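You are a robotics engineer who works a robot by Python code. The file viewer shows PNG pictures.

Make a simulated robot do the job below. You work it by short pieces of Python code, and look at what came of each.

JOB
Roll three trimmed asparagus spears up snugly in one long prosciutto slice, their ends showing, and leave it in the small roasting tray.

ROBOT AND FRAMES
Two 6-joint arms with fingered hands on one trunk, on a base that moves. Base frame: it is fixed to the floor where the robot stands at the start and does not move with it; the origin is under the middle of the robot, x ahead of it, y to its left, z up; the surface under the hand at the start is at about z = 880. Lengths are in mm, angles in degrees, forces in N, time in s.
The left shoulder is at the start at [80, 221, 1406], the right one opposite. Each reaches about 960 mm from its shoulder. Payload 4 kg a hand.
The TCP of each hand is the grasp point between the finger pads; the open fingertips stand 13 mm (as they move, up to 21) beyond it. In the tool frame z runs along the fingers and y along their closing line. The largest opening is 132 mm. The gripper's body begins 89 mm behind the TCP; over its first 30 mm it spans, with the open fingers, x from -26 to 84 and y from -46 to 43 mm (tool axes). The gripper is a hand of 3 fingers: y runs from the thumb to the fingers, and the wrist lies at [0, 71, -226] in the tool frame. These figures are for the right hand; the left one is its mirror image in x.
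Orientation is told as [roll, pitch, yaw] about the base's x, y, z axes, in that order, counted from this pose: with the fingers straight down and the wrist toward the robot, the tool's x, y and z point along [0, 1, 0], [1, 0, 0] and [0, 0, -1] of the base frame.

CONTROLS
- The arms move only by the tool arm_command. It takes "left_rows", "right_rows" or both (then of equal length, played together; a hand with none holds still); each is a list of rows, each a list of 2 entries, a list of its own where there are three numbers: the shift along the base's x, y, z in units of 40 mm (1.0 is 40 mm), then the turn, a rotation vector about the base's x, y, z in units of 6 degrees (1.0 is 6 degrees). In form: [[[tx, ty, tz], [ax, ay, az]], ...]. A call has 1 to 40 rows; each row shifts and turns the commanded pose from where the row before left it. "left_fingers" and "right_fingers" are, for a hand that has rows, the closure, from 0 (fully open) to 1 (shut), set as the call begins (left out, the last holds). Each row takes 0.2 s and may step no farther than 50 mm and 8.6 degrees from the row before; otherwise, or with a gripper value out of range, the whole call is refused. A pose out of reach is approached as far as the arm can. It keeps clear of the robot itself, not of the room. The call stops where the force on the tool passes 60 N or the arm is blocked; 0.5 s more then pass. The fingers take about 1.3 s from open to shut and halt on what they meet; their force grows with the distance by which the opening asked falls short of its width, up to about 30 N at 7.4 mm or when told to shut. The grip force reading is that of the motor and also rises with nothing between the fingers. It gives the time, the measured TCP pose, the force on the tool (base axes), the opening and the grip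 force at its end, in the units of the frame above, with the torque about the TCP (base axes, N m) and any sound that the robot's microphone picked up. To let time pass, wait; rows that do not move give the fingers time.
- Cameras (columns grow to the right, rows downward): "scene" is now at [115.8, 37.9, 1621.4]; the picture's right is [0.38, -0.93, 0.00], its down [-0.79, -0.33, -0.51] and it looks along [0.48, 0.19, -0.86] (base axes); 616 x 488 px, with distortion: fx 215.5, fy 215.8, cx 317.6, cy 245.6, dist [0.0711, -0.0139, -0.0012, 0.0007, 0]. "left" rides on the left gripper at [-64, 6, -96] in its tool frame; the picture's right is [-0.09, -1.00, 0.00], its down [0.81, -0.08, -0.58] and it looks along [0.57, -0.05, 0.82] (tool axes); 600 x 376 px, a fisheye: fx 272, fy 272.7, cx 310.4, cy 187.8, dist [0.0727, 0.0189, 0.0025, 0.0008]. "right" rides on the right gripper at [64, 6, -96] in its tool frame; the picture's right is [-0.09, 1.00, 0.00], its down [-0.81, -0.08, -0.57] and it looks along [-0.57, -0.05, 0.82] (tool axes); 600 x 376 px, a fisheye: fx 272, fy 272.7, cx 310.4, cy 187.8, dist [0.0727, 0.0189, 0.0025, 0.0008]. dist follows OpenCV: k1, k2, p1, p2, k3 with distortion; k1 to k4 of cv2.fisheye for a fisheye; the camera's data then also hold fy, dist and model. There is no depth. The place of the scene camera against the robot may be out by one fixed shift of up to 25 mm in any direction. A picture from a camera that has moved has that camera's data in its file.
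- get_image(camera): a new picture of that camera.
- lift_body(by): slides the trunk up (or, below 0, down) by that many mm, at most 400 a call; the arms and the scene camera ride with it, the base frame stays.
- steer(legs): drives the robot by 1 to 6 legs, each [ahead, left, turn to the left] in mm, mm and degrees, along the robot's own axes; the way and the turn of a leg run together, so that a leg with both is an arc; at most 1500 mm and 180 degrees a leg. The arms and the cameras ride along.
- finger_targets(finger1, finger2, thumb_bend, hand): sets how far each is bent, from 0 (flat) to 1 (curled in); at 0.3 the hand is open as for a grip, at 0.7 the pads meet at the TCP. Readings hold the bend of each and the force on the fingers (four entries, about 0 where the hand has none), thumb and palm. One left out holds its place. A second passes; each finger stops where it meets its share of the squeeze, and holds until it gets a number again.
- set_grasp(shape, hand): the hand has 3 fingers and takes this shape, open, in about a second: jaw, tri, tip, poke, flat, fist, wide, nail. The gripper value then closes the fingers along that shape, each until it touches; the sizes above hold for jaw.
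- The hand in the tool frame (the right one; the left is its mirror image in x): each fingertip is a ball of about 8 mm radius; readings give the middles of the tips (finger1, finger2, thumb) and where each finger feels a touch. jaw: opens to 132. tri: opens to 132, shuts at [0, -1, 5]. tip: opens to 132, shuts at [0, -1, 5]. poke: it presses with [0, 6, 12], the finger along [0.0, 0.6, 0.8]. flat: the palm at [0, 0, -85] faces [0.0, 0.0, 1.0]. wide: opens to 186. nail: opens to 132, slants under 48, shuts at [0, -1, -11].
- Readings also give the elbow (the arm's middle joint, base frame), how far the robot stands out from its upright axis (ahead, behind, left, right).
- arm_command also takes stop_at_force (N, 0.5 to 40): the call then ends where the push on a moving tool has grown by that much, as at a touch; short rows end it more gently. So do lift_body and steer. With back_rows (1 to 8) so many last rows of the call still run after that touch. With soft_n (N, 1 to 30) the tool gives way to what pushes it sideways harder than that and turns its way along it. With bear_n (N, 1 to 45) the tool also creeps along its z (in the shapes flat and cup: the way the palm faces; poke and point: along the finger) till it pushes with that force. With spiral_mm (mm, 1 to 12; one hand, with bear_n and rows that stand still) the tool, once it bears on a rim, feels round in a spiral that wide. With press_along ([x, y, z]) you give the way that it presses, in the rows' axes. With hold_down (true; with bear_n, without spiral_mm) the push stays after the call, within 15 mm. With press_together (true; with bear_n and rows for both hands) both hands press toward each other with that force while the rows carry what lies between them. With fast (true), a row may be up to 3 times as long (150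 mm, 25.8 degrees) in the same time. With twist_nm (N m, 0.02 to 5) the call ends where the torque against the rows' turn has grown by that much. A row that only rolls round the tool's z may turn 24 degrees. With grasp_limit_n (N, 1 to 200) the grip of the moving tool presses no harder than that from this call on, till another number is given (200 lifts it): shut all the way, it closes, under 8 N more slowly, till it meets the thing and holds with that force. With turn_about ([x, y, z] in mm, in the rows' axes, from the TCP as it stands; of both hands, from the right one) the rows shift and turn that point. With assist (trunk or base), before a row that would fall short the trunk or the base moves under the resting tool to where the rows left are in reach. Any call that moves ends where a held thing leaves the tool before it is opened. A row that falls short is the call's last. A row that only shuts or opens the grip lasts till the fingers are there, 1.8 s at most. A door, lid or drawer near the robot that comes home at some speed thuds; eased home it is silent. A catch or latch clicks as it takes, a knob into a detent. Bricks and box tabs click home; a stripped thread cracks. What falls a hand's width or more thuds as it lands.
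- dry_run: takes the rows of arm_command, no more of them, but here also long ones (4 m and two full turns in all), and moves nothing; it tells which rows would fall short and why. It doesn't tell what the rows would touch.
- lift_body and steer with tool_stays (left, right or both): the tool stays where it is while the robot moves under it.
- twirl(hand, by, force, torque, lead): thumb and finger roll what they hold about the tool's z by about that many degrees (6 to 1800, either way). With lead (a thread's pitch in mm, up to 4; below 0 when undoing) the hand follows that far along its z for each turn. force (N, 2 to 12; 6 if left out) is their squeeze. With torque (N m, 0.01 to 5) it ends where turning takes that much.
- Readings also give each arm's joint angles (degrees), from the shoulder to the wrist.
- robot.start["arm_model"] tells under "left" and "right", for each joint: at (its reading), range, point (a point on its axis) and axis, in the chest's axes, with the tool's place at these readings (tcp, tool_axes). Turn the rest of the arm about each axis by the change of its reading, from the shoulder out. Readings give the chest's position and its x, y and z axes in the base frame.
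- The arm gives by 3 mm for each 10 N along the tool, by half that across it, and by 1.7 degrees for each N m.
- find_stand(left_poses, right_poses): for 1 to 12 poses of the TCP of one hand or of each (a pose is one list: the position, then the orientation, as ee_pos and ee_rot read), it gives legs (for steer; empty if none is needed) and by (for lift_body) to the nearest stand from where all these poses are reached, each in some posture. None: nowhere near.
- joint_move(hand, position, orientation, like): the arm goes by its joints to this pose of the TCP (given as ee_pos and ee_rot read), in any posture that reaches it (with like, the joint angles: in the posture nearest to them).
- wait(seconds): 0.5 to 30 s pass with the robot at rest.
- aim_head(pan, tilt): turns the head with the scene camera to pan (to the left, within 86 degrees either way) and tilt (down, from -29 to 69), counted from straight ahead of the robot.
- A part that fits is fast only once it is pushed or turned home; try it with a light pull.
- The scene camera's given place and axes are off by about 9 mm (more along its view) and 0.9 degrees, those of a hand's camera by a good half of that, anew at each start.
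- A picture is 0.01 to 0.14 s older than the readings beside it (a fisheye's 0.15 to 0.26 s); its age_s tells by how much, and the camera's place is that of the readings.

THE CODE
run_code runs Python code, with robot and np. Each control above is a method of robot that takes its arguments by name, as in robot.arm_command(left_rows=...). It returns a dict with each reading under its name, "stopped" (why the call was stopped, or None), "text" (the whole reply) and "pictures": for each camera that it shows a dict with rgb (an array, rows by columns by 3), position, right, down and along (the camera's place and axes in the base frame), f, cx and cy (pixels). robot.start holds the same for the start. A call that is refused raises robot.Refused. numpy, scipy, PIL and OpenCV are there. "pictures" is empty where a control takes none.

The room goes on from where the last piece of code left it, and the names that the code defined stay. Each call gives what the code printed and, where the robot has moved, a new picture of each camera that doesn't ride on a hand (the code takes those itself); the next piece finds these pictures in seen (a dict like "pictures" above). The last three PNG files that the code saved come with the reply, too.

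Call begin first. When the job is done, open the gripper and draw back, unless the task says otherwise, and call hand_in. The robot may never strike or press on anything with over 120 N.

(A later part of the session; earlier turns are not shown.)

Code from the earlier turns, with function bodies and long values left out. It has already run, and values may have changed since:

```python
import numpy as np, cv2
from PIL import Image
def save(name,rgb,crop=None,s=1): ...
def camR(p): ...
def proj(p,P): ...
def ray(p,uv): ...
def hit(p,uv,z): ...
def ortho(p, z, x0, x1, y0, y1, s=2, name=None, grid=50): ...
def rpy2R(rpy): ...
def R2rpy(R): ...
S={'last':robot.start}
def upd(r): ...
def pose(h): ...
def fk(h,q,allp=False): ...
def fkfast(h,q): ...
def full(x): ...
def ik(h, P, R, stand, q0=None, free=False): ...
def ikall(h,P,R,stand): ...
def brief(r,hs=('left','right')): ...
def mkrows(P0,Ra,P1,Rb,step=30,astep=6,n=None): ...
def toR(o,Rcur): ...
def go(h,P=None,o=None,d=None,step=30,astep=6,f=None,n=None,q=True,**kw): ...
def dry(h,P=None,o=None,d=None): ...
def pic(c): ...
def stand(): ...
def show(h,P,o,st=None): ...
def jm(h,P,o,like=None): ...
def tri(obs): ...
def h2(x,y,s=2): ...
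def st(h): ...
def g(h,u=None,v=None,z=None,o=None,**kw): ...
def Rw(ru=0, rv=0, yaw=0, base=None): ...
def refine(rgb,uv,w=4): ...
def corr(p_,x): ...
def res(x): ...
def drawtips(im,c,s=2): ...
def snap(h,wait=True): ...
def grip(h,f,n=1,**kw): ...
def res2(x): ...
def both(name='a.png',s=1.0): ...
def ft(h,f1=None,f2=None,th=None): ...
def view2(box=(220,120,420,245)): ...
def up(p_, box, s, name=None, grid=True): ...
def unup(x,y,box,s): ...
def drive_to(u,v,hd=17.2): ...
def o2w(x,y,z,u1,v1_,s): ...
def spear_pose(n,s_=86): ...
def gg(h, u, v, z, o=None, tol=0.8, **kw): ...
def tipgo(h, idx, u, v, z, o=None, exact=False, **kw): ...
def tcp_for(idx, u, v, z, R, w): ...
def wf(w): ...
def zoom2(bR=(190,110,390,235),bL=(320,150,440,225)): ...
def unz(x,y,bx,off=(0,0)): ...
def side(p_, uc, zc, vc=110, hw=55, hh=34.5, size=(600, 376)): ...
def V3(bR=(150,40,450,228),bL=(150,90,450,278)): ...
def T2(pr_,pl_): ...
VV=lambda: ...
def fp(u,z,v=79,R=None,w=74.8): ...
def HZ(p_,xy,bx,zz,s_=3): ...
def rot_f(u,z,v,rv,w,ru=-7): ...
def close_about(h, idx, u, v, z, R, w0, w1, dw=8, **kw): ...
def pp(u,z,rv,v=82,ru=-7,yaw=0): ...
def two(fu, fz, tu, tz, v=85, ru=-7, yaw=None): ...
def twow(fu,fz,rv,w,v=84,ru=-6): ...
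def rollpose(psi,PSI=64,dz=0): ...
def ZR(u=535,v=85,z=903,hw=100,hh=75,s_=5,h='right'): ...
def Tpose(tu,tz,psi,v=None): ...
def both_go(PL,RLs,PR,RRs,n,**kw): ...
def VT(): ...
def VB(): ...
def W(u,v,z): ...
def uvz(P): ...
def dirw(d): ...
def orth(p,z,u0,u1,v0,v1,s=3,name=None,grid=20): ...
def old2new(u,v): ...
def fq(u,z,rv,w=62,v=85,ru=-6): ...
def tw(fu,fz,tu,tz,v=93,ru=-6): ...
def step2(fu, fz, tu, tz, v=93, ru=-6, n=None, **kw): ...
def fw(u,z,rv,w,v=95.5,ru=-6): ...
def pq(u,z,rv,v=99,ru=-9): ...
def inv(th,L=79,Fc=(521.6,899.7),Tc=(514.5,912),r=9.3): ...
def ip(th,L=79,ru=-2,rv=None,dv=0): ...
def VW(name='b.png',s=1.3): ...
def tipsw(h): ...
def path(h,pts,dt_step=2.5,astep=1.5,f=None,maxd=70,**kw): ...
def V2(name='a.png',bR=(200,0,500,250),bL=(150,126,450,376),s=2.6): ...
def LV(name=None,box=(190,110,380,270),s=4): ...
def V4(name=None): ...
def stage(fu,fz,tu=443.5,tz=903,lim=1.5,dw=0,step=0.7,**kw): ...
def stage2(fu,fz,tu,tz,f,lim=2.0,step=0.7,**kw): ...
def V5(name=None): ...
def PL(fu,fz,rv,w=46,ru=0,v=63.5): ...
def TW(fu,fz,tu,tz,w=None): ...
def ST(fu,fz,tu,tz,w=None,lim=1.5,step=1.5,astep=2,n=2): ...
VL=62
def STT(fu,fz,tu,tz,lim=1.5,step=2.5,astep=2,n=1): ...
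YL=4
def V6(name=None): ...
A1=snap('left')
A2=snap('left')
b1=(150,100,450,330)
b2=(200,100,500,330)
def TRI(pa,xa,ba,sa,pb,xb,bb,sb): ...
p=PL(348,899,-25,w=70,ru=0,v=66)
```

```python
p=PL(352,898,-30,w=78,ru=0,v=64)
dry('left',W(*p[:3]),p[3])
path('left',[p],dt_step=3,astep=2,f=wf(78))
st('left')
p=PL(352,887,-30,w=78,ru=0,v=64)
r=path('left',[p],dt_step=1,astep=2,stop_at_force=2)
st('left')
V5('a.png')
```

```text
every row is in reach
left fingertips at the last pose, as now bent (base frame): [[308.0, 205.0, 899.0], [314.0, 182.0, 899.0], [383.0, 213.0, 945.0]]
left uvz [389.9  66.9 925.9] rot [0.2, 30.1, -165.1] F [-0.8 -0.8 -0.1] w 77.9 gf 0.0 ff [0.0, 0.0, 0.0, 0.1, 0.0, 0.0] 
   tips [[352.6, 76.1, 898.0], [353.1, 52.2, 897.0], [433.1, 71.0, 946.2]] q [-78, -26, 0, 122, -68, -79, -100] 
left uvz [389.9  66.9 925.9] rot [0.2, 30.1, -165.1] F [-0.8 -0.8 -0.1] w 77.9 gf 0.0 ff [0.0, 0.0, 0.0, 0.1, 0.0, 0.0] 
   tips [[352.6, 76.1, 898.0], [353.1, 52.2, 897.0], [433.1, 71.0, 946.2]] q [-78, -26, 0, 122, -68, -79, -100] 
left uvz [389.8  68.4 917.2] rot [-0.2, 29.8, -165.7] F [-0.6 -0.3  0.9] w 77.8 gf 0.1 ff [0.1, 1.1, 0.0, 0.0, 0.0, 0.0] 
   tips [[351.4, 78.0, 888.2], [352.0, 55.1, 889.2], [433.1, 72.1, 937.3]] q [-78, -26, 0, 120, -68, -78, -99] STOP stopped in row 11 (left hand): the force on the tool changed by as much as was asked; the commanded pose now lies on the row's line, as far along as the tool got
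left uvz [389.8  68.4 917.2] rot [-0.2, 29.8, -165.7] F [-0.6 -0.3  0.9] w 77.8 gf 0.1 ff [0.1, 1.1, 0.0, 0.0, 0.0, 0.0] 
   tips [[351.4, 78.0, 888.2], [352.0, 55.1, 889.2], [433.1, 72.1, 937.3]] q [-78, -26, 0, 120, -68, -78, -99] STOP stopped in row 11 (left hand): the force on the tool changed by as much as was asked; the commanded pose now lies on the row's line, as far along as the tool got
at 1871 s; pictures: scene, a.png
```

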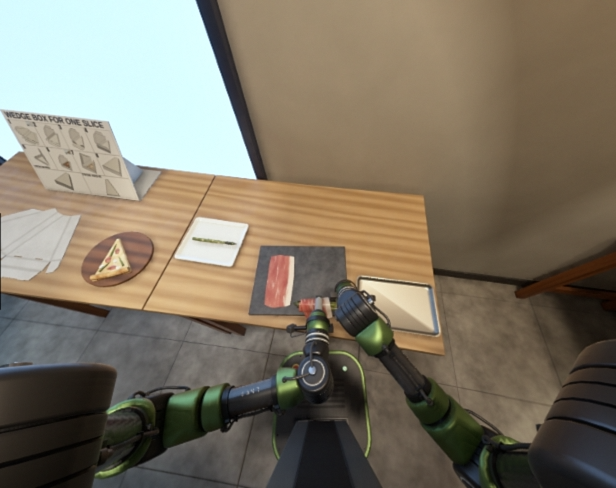

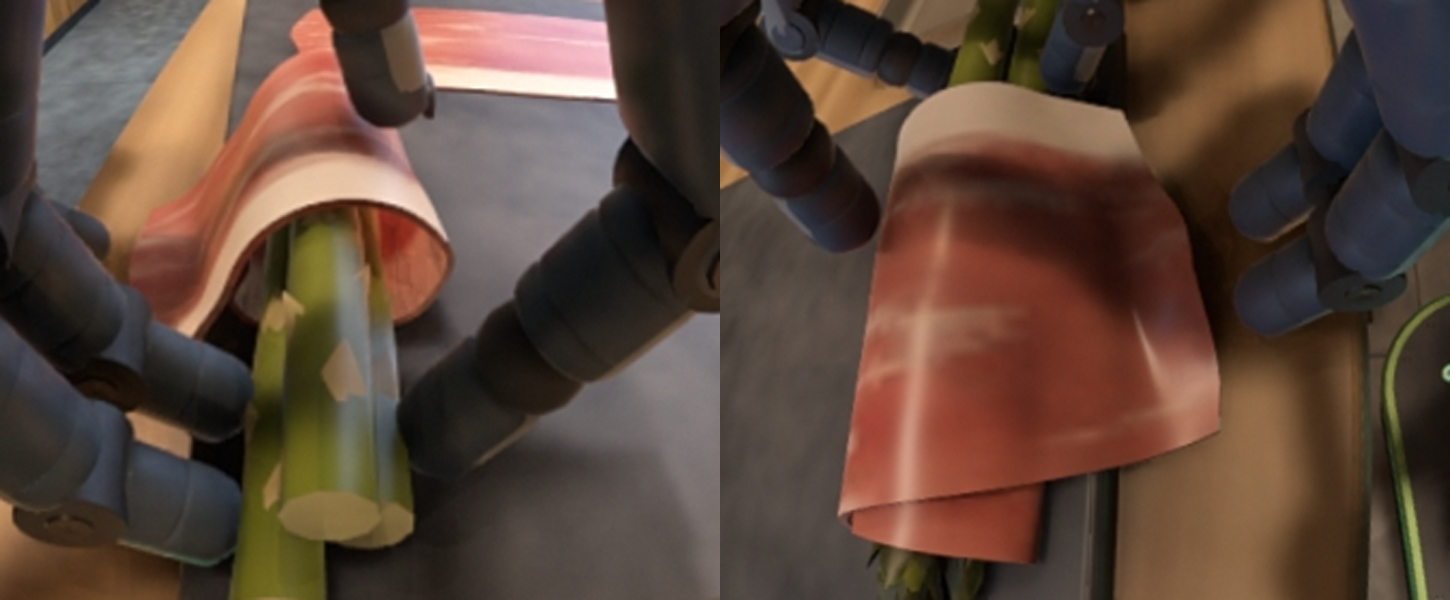

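```python
YL=8
pts=[PL(356,889.5,-30,w=78,v=63),PL(366,889.5,-30,w=78,v=63),PL(371,890.5,-30,w=78,v=63)]
r=path('left',pts,dt_step=1.5,astep=1.5,stop_at_force=4)
st('left')
V5('a.png')
```

```text
left uvz [408.9  67.  918.6] rot [-0.2, 30.0, -161.5] F [ 0.4 -0.1  0.7] w 78.1 gf 0.0 ff [0.0, 0.1, 0.0, 0.0, 0.0, 0.0] 
   tips [[370.1, 73.7, 889.5], [373.1, 49.3, 889.6], [451.8, 73.8, 938.8]] q [-75, -23, 0, 118, -68, -79, -100] 
left uvz [408.9  67.  918.6] rot [-0.2, 30.0, -161.5] F [ 0.4 -0.1  0.7] w 78.1 gf 0.0 ff [0.0, 0.1, 0.0, 0.0, 0.0, 0.0] 
   tips [[370.1, 73.7, 889.5], [373.1, 49.3, 889.6], [451.8, 73.8, 938.8]] q [-75, -23, 0, 118, -68, -79, -100]
at 1878 s; pictures: scene, a.png
```

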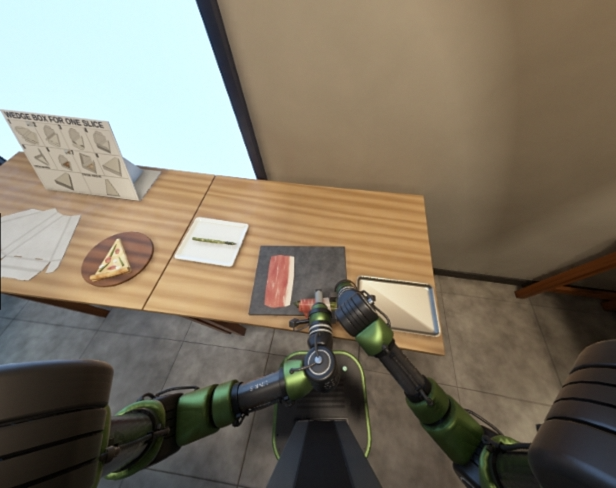

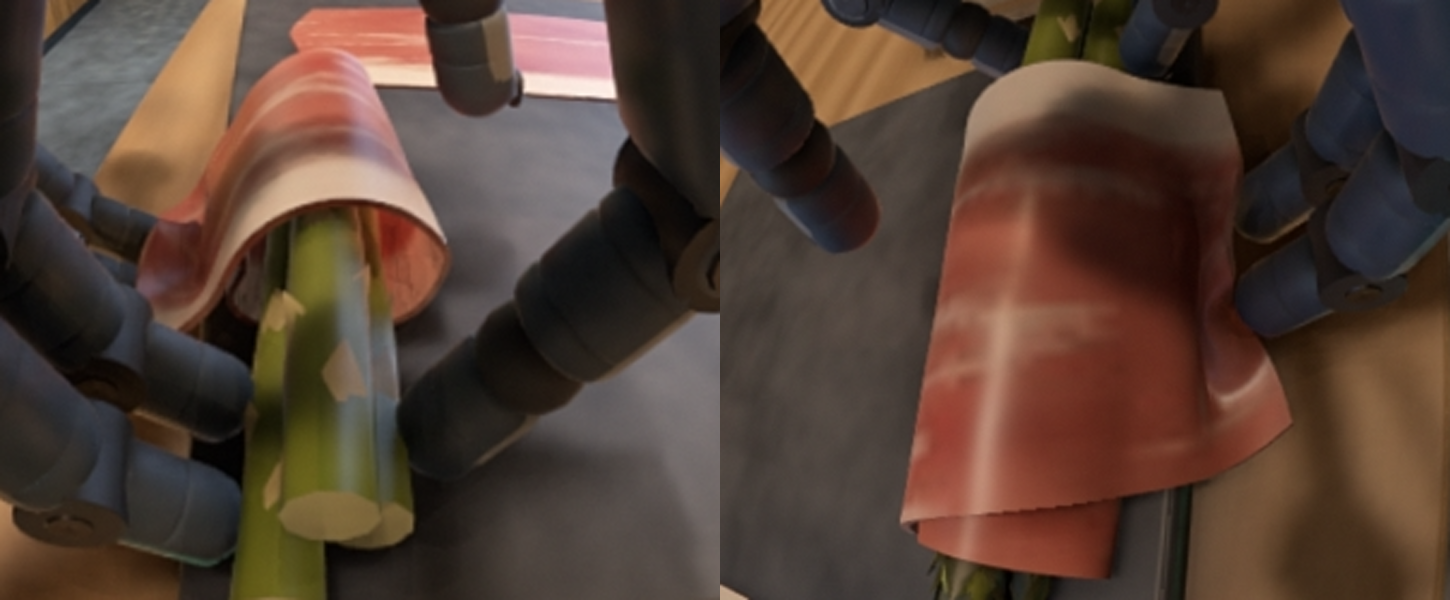

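```python
a,b=S['R'],S['L']
Image.fromarray(np.hstack([up(a,(160,70,270,170),6),up(b,(320,160,430,260),6)])).save('a.png')
Image.fromarray(up(b,(310,190,430,300),6)).save('b.png')
```

```text
at 1878 s; pictures: a.png, b.png
```

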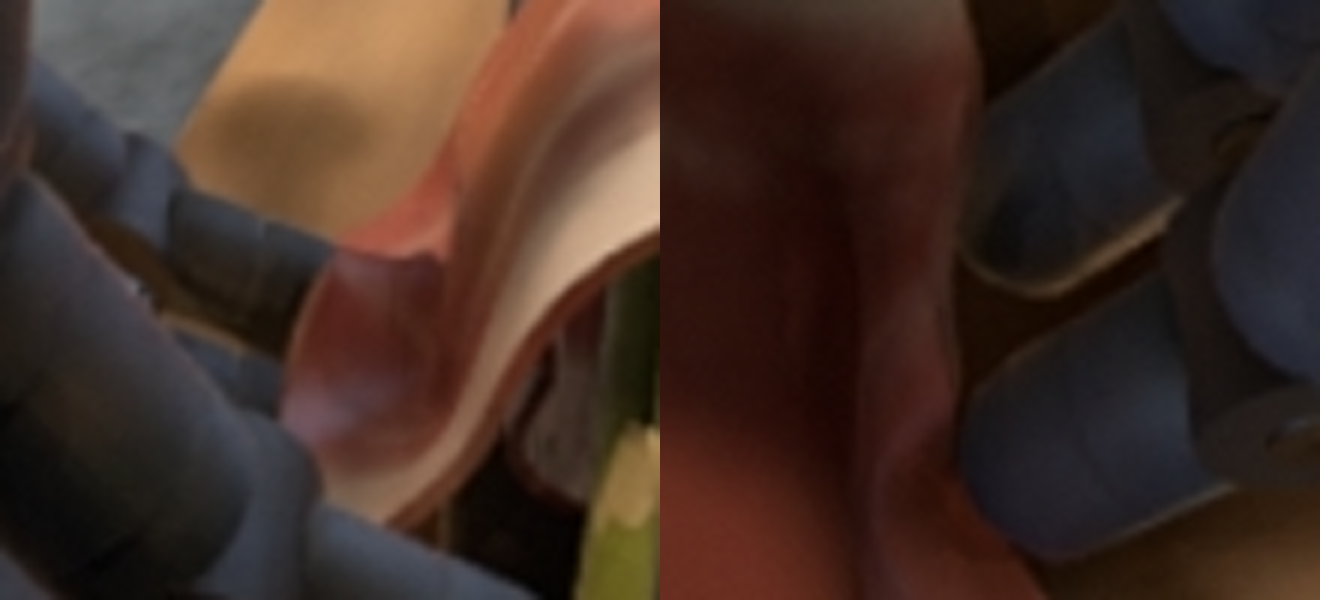

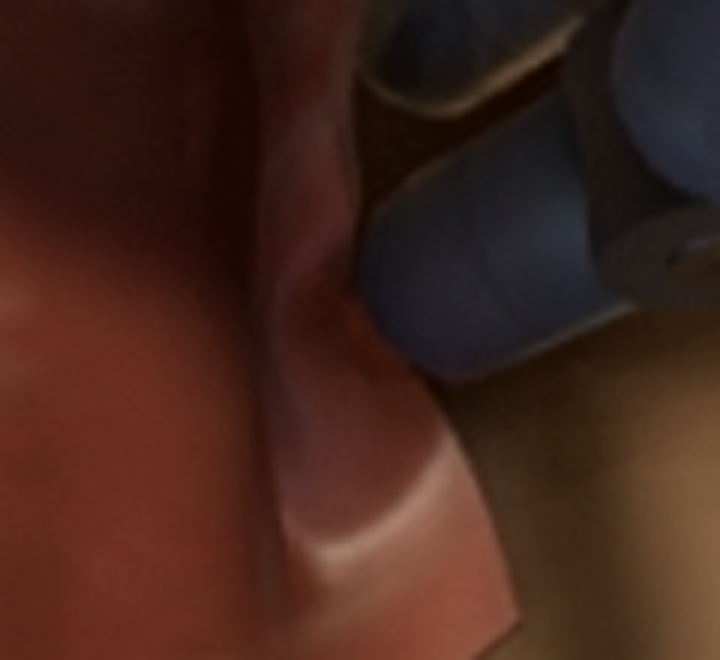

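```python
pts=[PL(372,895,-30,w=78,v=63),PL(374,903,-30,w=78,v=63)]
r=path('left',pts,dt_step=1.5,astep=1.5,stop_at_force=4)
st('left')
V5('a.png')
```

```text
left uvz [412.   69.5 930.3] rot [0.3, 30.0, -161.6] F [ 0.2 -0.2  0.5] w 78.1 gf 0.1 ff [0.0, 0.0, 0.1, 0.0, 0.0, 0.0] 
   tips [[373.1, 76.3, 901.1], [376.0, 51.9, 901.4], [454.9, 76.3, 950.5]] q [-74, -24, 0, 121, -68, -78, -102] 
left uvz [412.   69.5 930.3] rot [0.3, 30.0, -161.6] F [ 0.2 -0.2  0.5] w 78.1 gf 0.1 ff [0.0, 0.0, 0.1, 0.0, 0.0, 0.0] 
   tips [[373.1, 76.3, 901.1], [376.0, 51.9, 901.4], [454.9, 76.3, 950.5]] q [-74, -24, 0, 121, -68, -78, -102]
at 1883 s; pictures: scene, a.png
```

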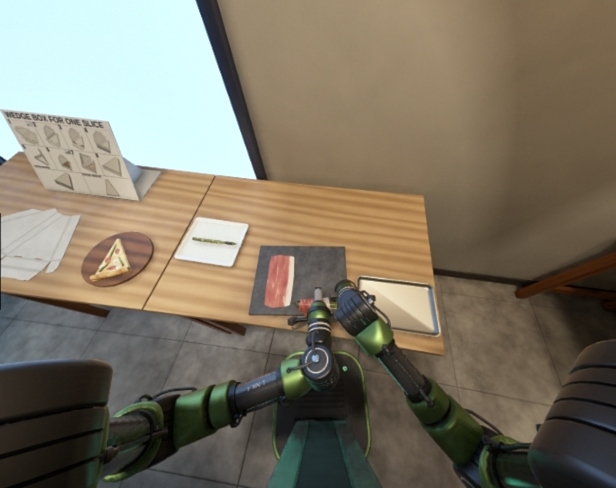

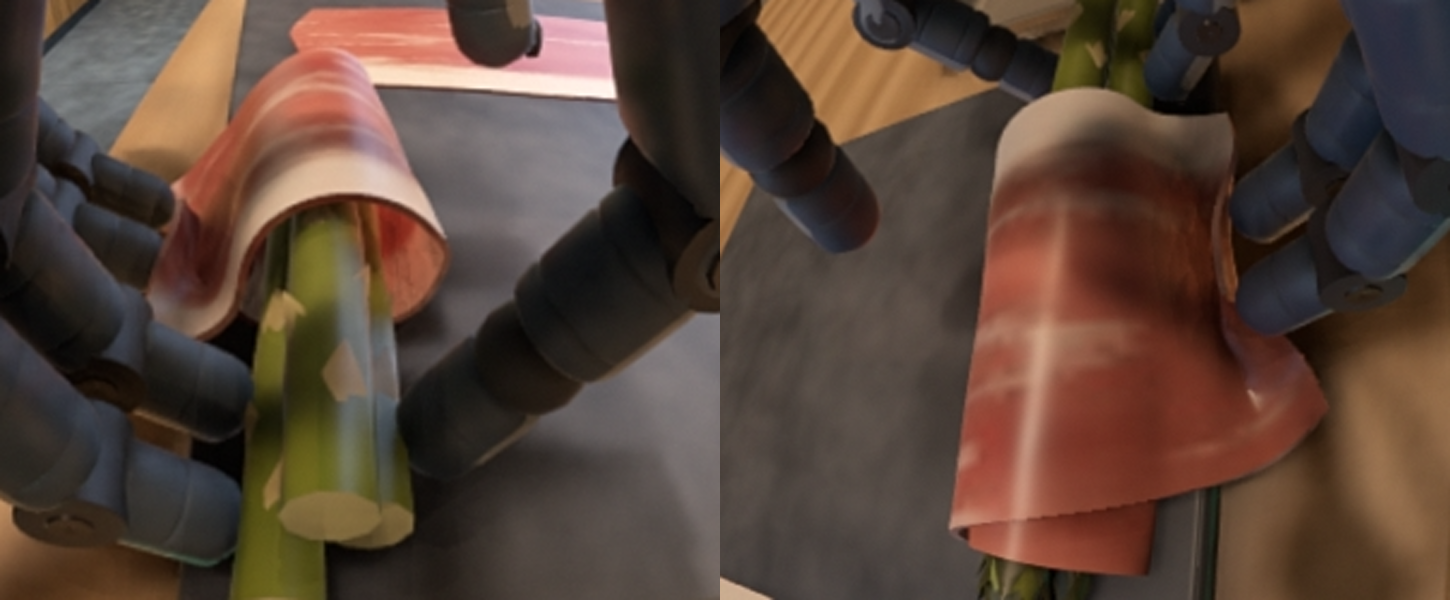

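```python
def OV(p_,box,s,pts,gain=1.0):
    im=np.clip(up(p_,box,s).astype(float)*gain,0,255).astype(np.uint8).copy()
    for (u,v,z,r_,col) in pts:
        X=W(u,v,z); c=np.array(proj(p_,X)).reshape(-1)[:2]
        x=(599-c[0]-box[0]+.5)*s-.5; y=(375-c[1]-box[1]+.5)*s-.5
        d=np.linalg.norm(X-np.array(p_['position']))
        cv2.circle(im,(int(x),int(y)),max(2,int(r_/d*p_['f']*s*1.03)),col,1)
    return im
a,b=S['R'],S['L']; T_=tipsw('left')
pts=[(*t,8,(0,255,0)) for t in T_]+[(*t,0,(0,255,0)) for t in T_]
for dz in (0,5,10):
    pts+= [(T_[0][0]+8,T_[0][1],T_[0][2]+dz,0,(255,255,0)),(T_[1][0]+8,T_[1][1],T_[1][2]+dz,0,(0,255,255))]
Image.fromarray(np.hstack([OV(a,(170,70,280,170),6,pts,1.5),OV(b,(320,170,430,270),6,pts,1.8)])).save('a.png')
```

```text
at 1883 s; pictures: a.png
```

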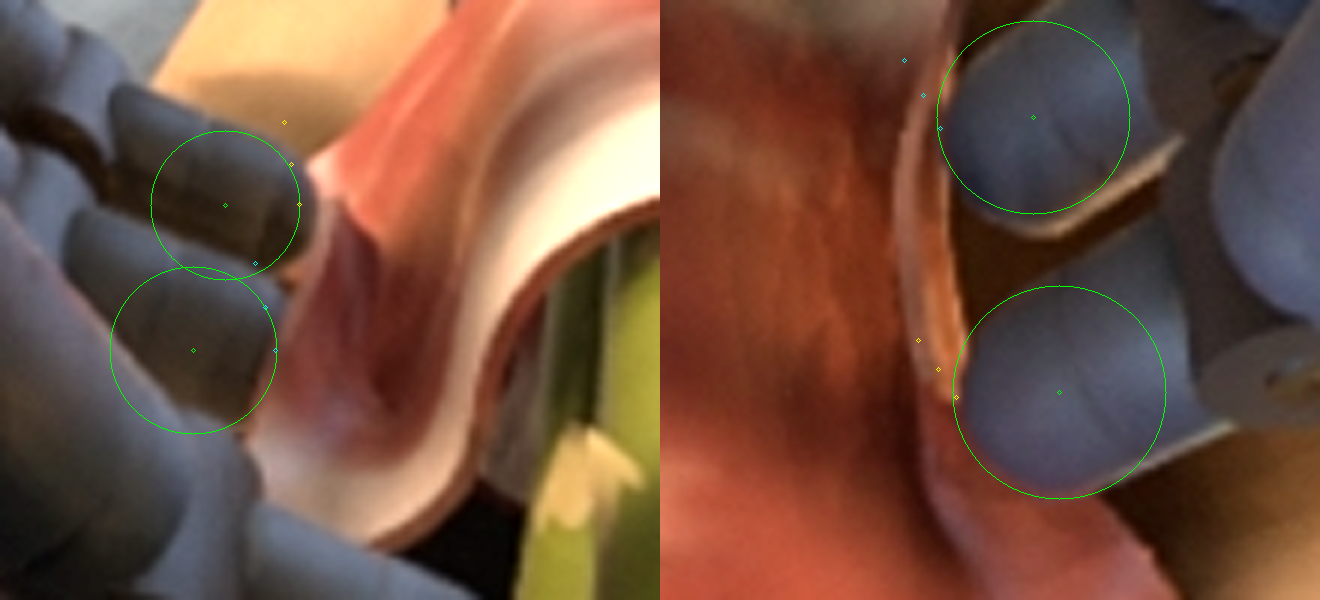

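```python
pts=[PL(375,911,-28,w=78,v=62),PL(376,920,-24,w=78,v=62)]
r=path('left',pts,dt_step=1.5,astep=1.5)
st('left')
V5('a.png')
def OV2(name='b.png',ba=(170,40,300,160),bb=(300,160,430,280)):
    a,b=S['R'],S['L']; T_=tipsw('left')
    pts=[(*t,8,(0,255,0)) for t in T_]
    for dz in (0,5,10):
        pts+= [(T_[0][0]+8,T_[0][1],T_[0][2]+dz,0,(255,255,0)),(T_[1][0]+8,T_[1][1],T_[1][2]+dz,0,(0,255,255))]
    Image.fromarray(np.hstack([OV(a,ba,5,pts,1.4),OV(b,bb,5,pts,1.8)])).save(name)
OV2()
```

```text
left uvz [417.4  66.7 943.3] rot [-0.2, 24.3, -161.7] F [-0.  -0.7  0. ] w 78.1 gf 0.1 ff [0.1, 0.0, 0.0, 0.0, 0.1, 0.0] 
   tips [[375.9, 73.2, 918.0], [378.8, 48.8, 918.2], [462.1, 73.6, 959.1]] q [-69, -22, 0, 124, -60, -78, -110] 
left uvz [417.4  66.7 943.3] rot [-0.2, 24.3, -161.7] F [-0.  -0.7  0. ] w 78.1 gf 0.1 ff [0.1, 0.0, 0.0, 0.0, 0.1, 0.0] 
   tips [[375.9, 73.2, 918.0], [378.8, 48.8, 918.2], [462.1, 73.6, 959.1]] q [-69, -22, 0, 124, -60, -78, -110]
at 1889 s; pictures: scene, a.png, b.png
```

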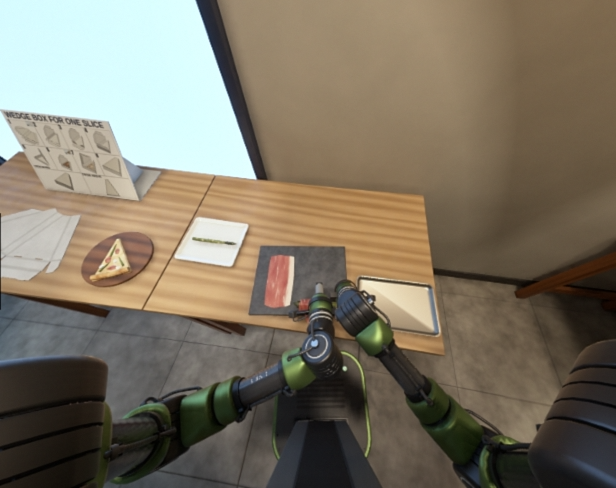

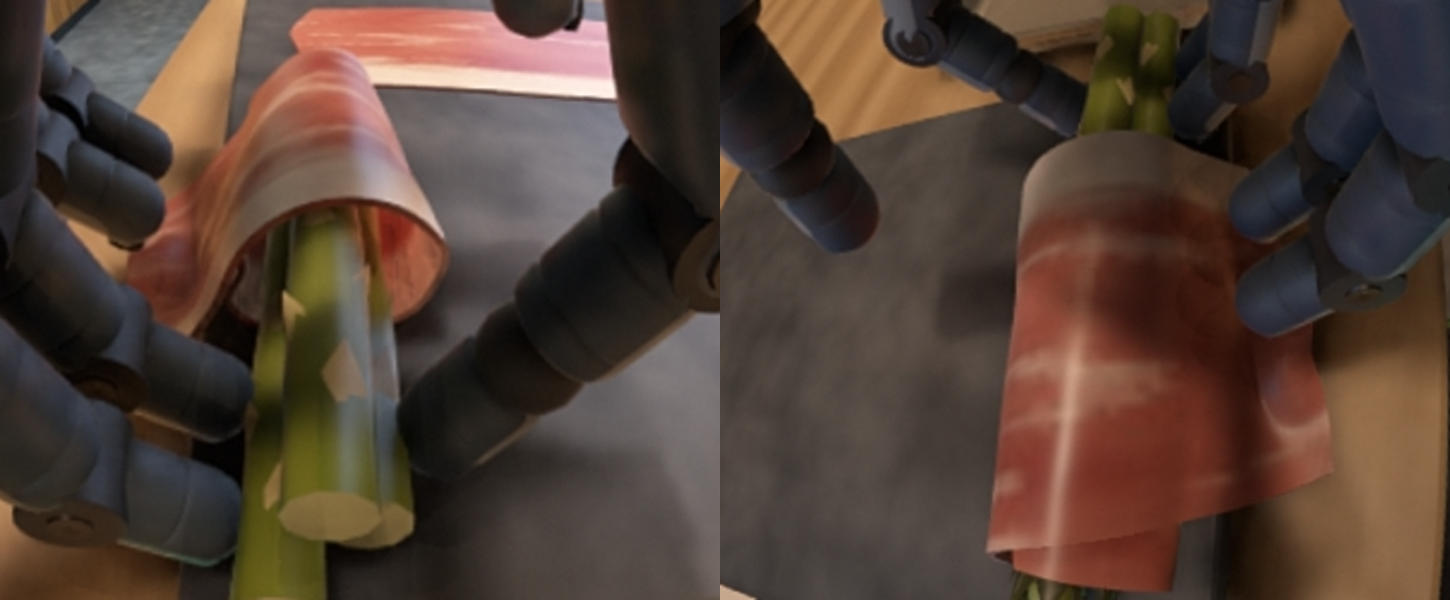

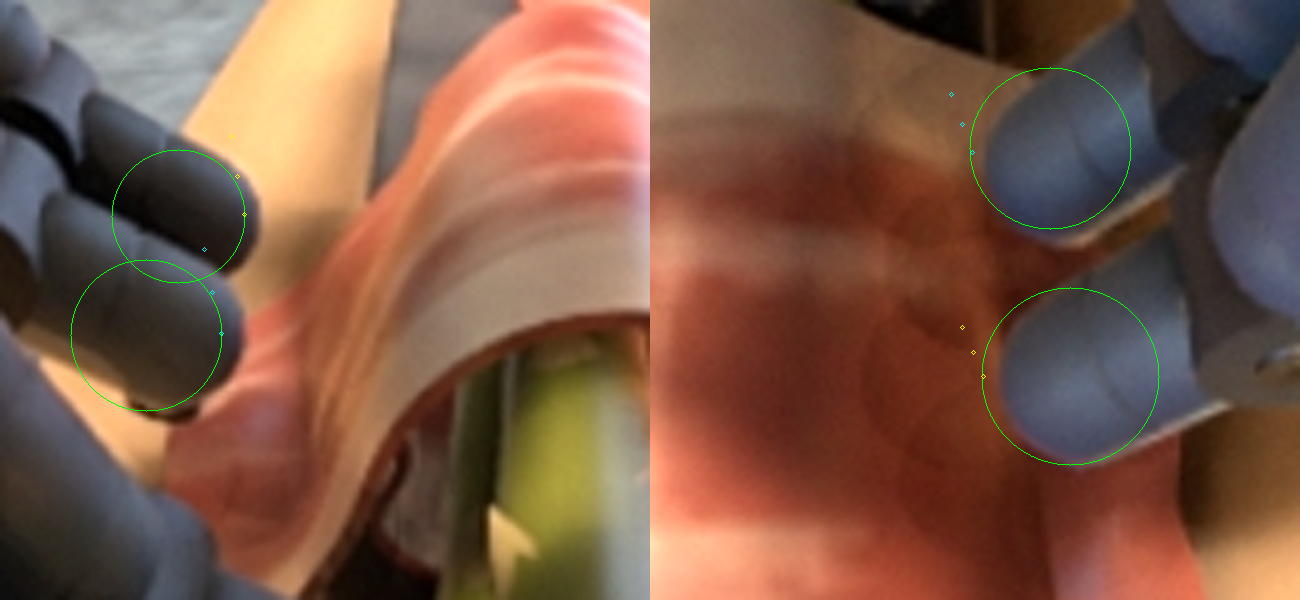

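```python
r=path('left',[PL(350,918,-26,w=78,v=62)],dt_step=4,astep=2)
Rr=Rw(3.5,-1.0,7)
r=path('right',[(433.5,0.2,910.7,Rr)],dt_step=1.2,stop_at_force=4)
st('right'); st('left')
V5('a.png')
```

```text
left uvz [388.4  68.4 943.9] rot [-0.2, 25.7, -161.5] F [0.8 0.3 0.5] w 78.1 gf 0.0 ff [0.0, 0.1, 0.1, 0.0, 0.0, 0.1] 
   tips [[347.4, 74.9, 917.7], [350.4, 50.5, 917.8], [432.6, 75.5, 960.8]] q [-76, -24, 0, 125, -64, -84, -106] 
right uvz [432.5  -0.5 912.2] rot [-3.4, 1.0, -162.1] F [ 0.5 -0.4 -0.7] w 26.5 gf 5.3 ff [1.5, 3.8, 0.0, 0.0, 5.0, 0.0] 
   tips [[412.0, -14.0, 904.7], [410.9, 8.9, 908.1], [452.1, 2.1, 909.4]] q [-38, -24, 0, 128, -23, -70, -140] 
right uvz [432.5  -0.5 912.2] rot [-3.4, 1.0, -162.1] F [ 0.5 -0.4 -0.7] w 26.5 gf 5.3 ff [1.5, 3.8, 0.0, 0.0, 5.0, 0.0] 
   tips [[412.0, -14.0, 904.7], [410.9, 8.9, 908.1], [452.1, 2.1, 909.4]] q [-38, -24, 0, 128, -23, -70, -140] 
left uvz [388.3  68.2 944.1] rot [-0.2, 25.7, -161.5] F [ 0.4 -0.5  0.6] w 78.1 gf 0.1 ff [0.0, 0.1, 0.0, 0.0, 0.0, 0.0] 
   tips [[347.4, 74.7, 917.9], [350.4, 50.3, 918.0], [432.6, 75.3, 961.0]] q [-76, -24, 0, 125, -64, -84, -106]
at 1897 s; pictures: scene, a.png
```

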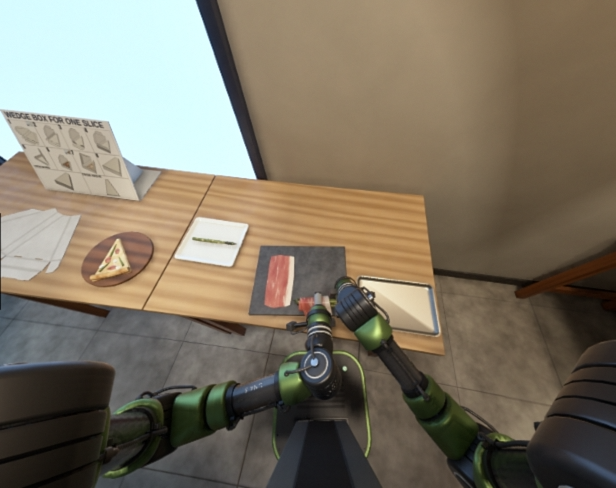

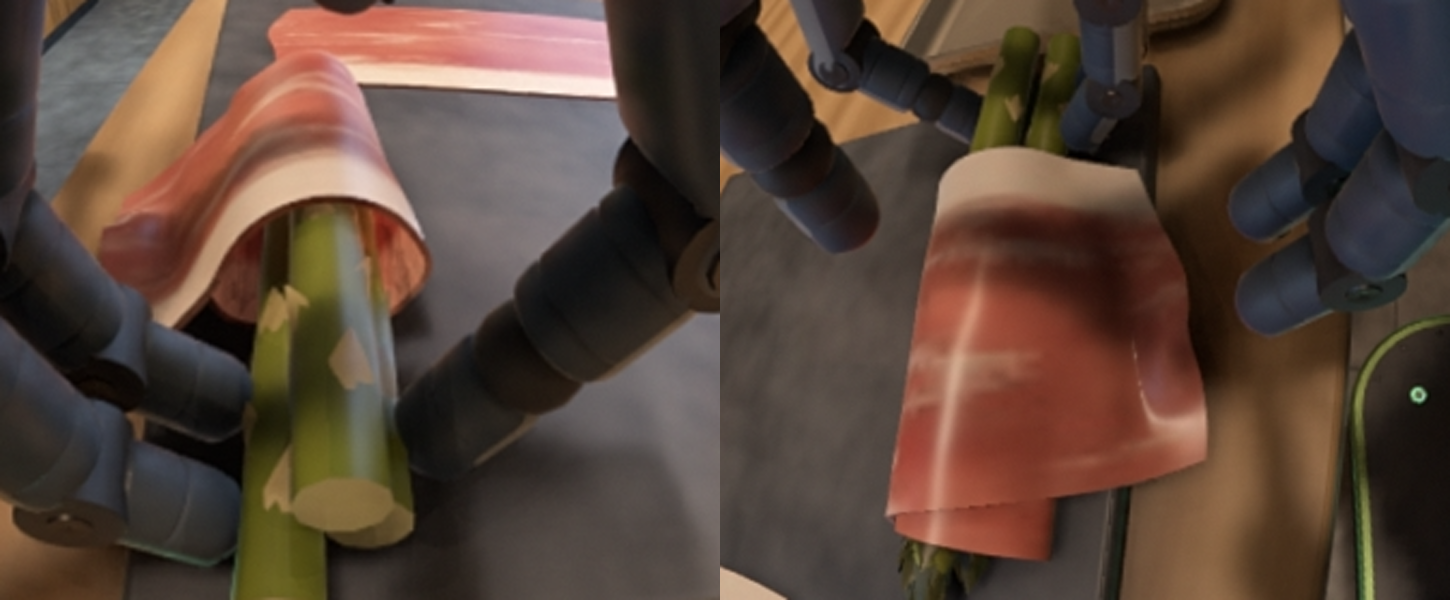

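```python
r=path('right',[(440.5,0.2,910.0,Rr)],dt_step=1.2,stop_at_force=4)
st('right')
im=V5('a.png'); A1=S['L']; B1=S['R']
r=path('left',[PL(350,899,-30,w=78,v=60)],dt_step=3,astep=2)
V5('b.png')
```

```text
right uvz [440.6   1.3 908.7] rot [-3.4, 1.0, -162.5] F [-0.3 -0.4 -0.7] w 26.5 gf 5.4 ff [1.5, 3.9, 0.0, 0.0, 4.9, 0.0] 
   tips [[420.0, -12.1, 901.2], [419.1, 10.8, 904.6], [460.2, 3.7, 905.9]] q [-37, -23, 0, 127, -22, -70, -141] 
right uvz [440.6   1.3 908.7] rot [-3.4, 1.0, -162.5] F [-0.3 -0.4 -0.7] w 26.5 gf 5.4 ff [1.5, 3.9, 0.0, 0.0, 4.9, 0.0] 
   tips [[420.0, -12.1, 901.2], [419.1, 10.8, 904.6], [460.2, 3.7, 905.9]] q [-37, -23, 0, 127, -22, -70, -141] 
left uvz [388.7  66.4 926.4] rot [0.4, 29.9, -161.2] F [ 0.1 -0.5  1. ] w 78.1 gf 0.1 ff [0.0, 0.0, 0.1, 0.1, 0.0, 0.0] 
   tips [[349.8, 72.9, 897.2], [352.8, 48.5, 897.6], [431.6, 73.5, 946.5]] q [-80, -24, 0, 120, -69, -84, -99]
at 1906 s; pictures: scene, a.png, b.png
```

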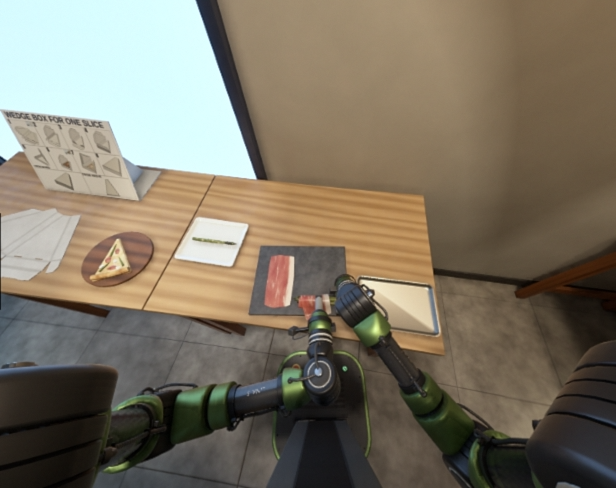

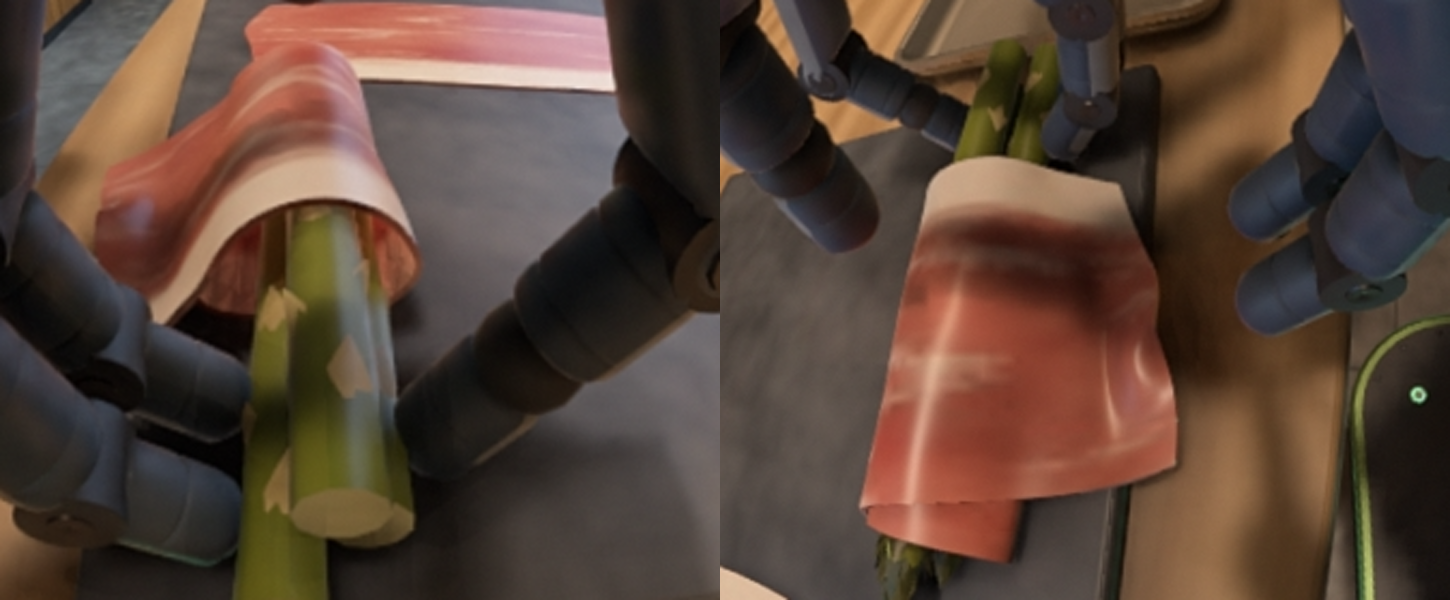

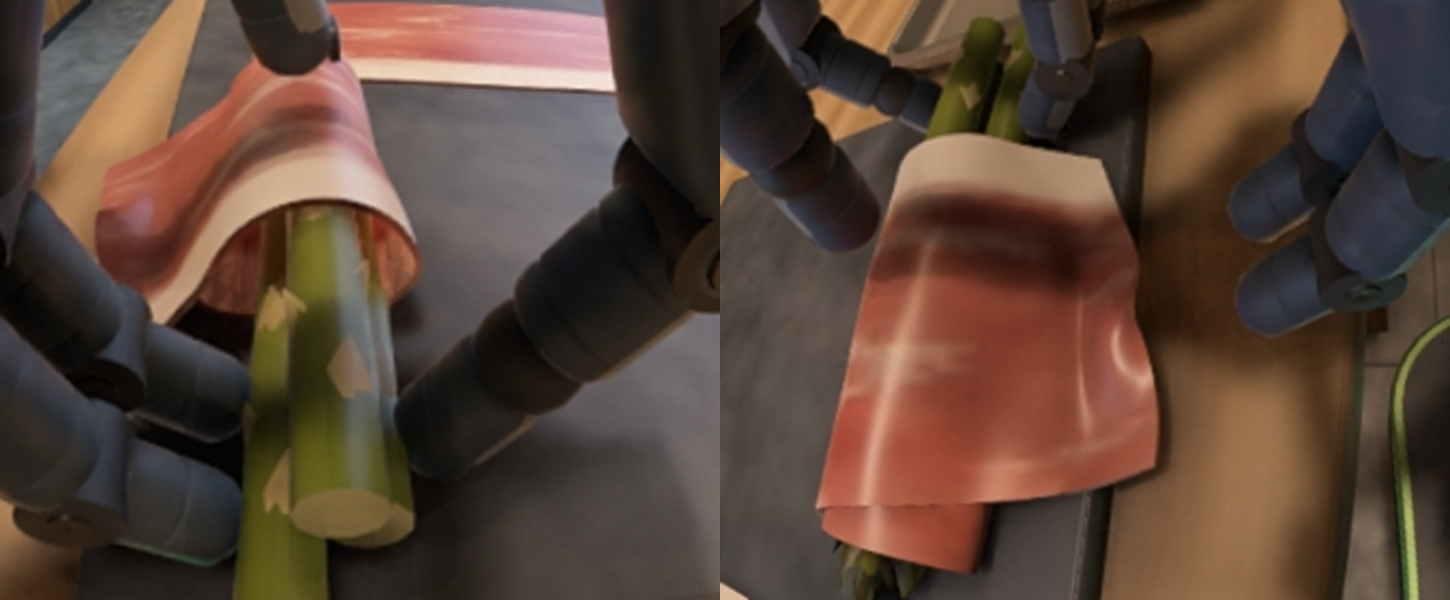

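```python
def T5(xr,xl,a=None,b=None):
    a=S['R'] if a is None else a; b=S['L'] if b is None else b
    return TRI(a,xr,(150,20,450,270),2.4,b,(xl[0]-720,xl[1]),(130,96,470,376),730/340)
print(T5((99,207),(1133,320)), T5((96,245),(1138,268)), T5((106,167),(1157,465)), T5((157,325),(1102,158)))
Image.fromarray(np.hstack([OV(S['R'],(170,60,280,170),6,[],1.3),OV(S['L'],(250,190,360,320),660/130,[],1.5)[:660]])).save('a.png')
```

```text
(array([378.8,  76.3, 899. ]), 0.61) (array([381.1,  62.3, 897. ]), 0.97) (array([370.6, 106.5, 892.8]), 0.79) (array([400.6,  29.6, 899. ]), 4.88)
at 1906 s; pictures: a.png
```

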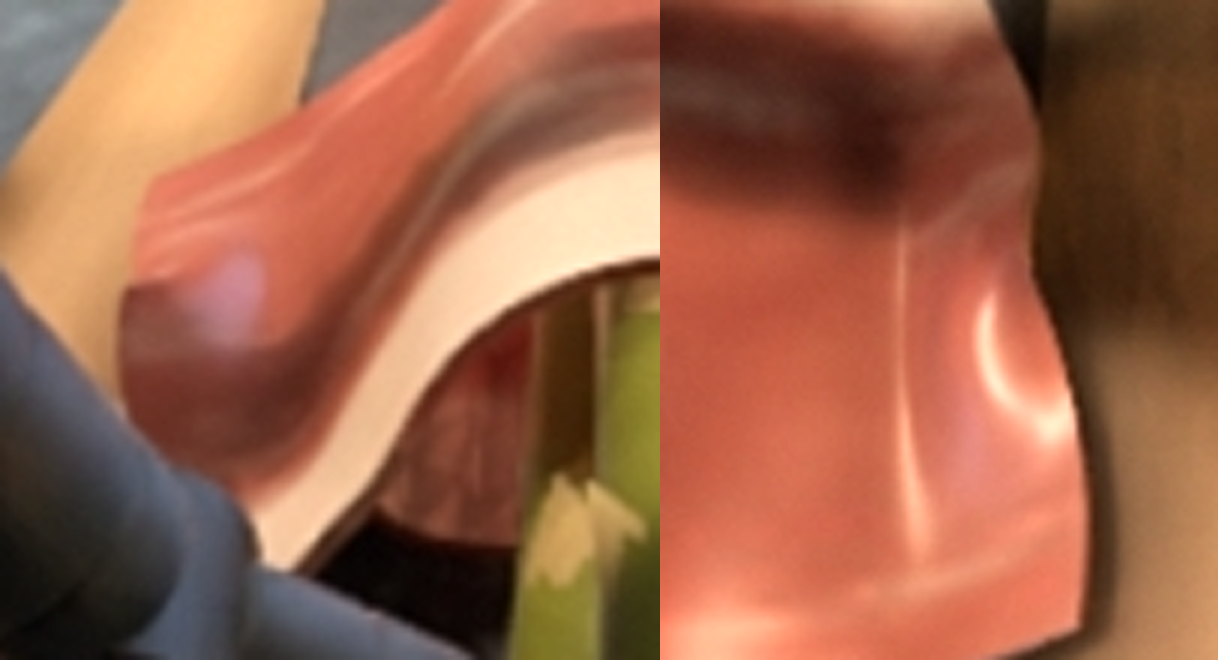

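```python
YL=8
r=path('left',[PL(356,893,-30,w=78,v=70)],dt_step=3,astep=2)
r=path('left',[PL(358,890.3,-30,w=78,v=70),PL(379,890.0,-30,w=78,v=70)],dt_step=1.5,astep=2,stop_at_force=3)
st('left')
V5('a.png'); OV2()
```

```text
left uvz [393.8  72.9 920.8] rot [-0.2, 30.3, -161.5] F [-0.3 -0.5 -0.5] w 78.1 gf 0.0 ff [0.0, 0.1, 0.0, 0.0, 0.0, 0.0] 
   tips [[355.0, 79.7, 891.5], [358.0, 55.3, 891.6], [436.5, 79.8, 941.2]] q [-78, -25, 0, 120, -69, -82, -98] 
left uvz [417.7  77.  917.8] rot [-0.1, 29.7, -161.5] F [-0.4  0.7  0.4] w 78.1 gf 0.0 ff [0.1, 0.0, 0.1, 0.0, 0.1, 0.1] 
   tips [[378.7, 83.8, 888.8], [381.7, 59.3, 889.0], [460.7, 83.9, 937.8]] q [-72, -24, 0, 119, -68, -76, -101] 
left uvz [417.7  77.  917.8] rot [-0.1, 29.7, -161.5] F [-0.4  0.7  0.4] w 78.1 gf 0.0 ff [0.1, 0.0, 0.1, 0.0, 0.1, 0.1] 
   tips [[378.7, 83.8, 888.8], [381.7, 59.3, 889.0], [460.7, 83.9, 937.8]] q [-72, -24, 0, 119, -68, -76, -101]
at 1914 s; pictures: scene, a.png, b.png
```

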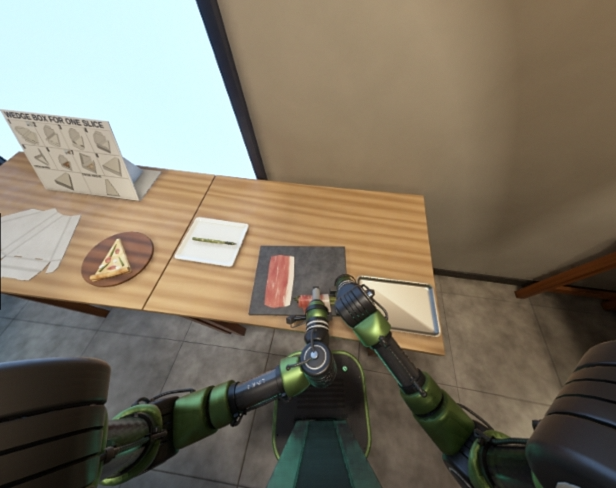

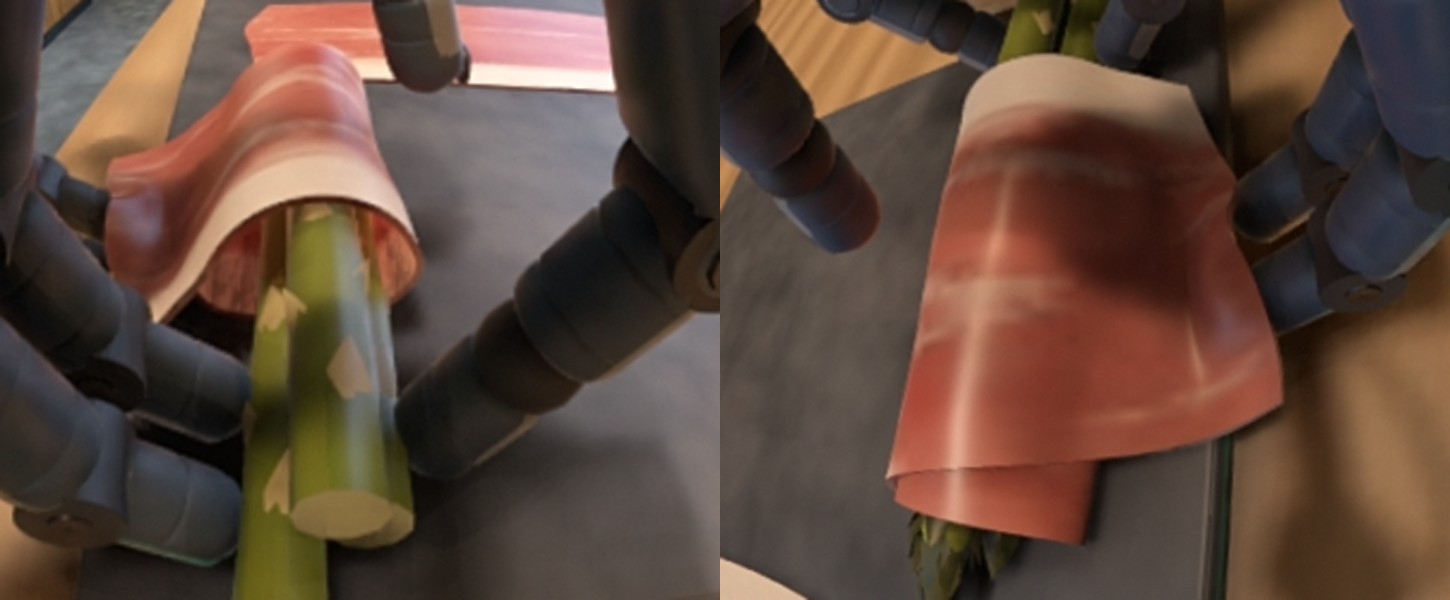

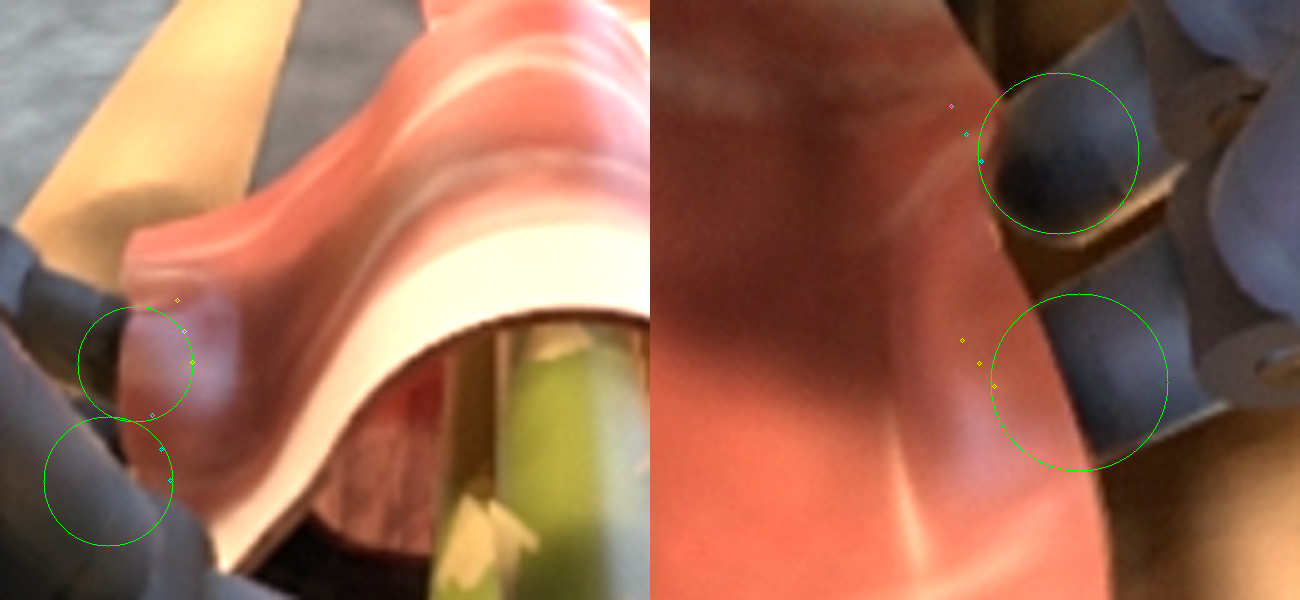

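```python
r=path('left',[PL(380,896,-30,w=78,v=71),PL(385,902,-30,w=78,v=71),PL(394,905,-30,w=78,v=71),PL(398,911,-30,w=78,v=71)],dt_step=1.5,astep=2,stop_at_force=4)
st('left')
V5('a.png'); OV2()
```

```text
left uvz [436.2  76.9 939.2] rot [0.3, 30.3, -161.2] F [-0.4 -0.3 -0.2] w 78.1 gf 0.0 ff [0.1, 0.0, 0.1, 0.0, 0.0, 0.0] 
   tips [[397.5, 83.4, 909.8], [400.5, 59.0, 910.1], [478.9, 83.9, 959.6]] q [-68, -23, 0, 121, -66, -74, -105] 
left uvz [436.2  76.9 939.2] rot [0.3, 30.3, -161.2] F [-0.4 -0.3 -0.2] w 78.1 gf 0.0 ff [0.1, 0.0, 0.1, 0.0, 0.0, 0.0] 
   tips [[397.5, 83.4, 909.8], [400.5, 59.0, 910.1], [478.9, 83.9, 959.6]] q [-68, -23, 0, 121, -66, -74, -105]
at 1923 s; pictures: scene, a.png, b.png
```

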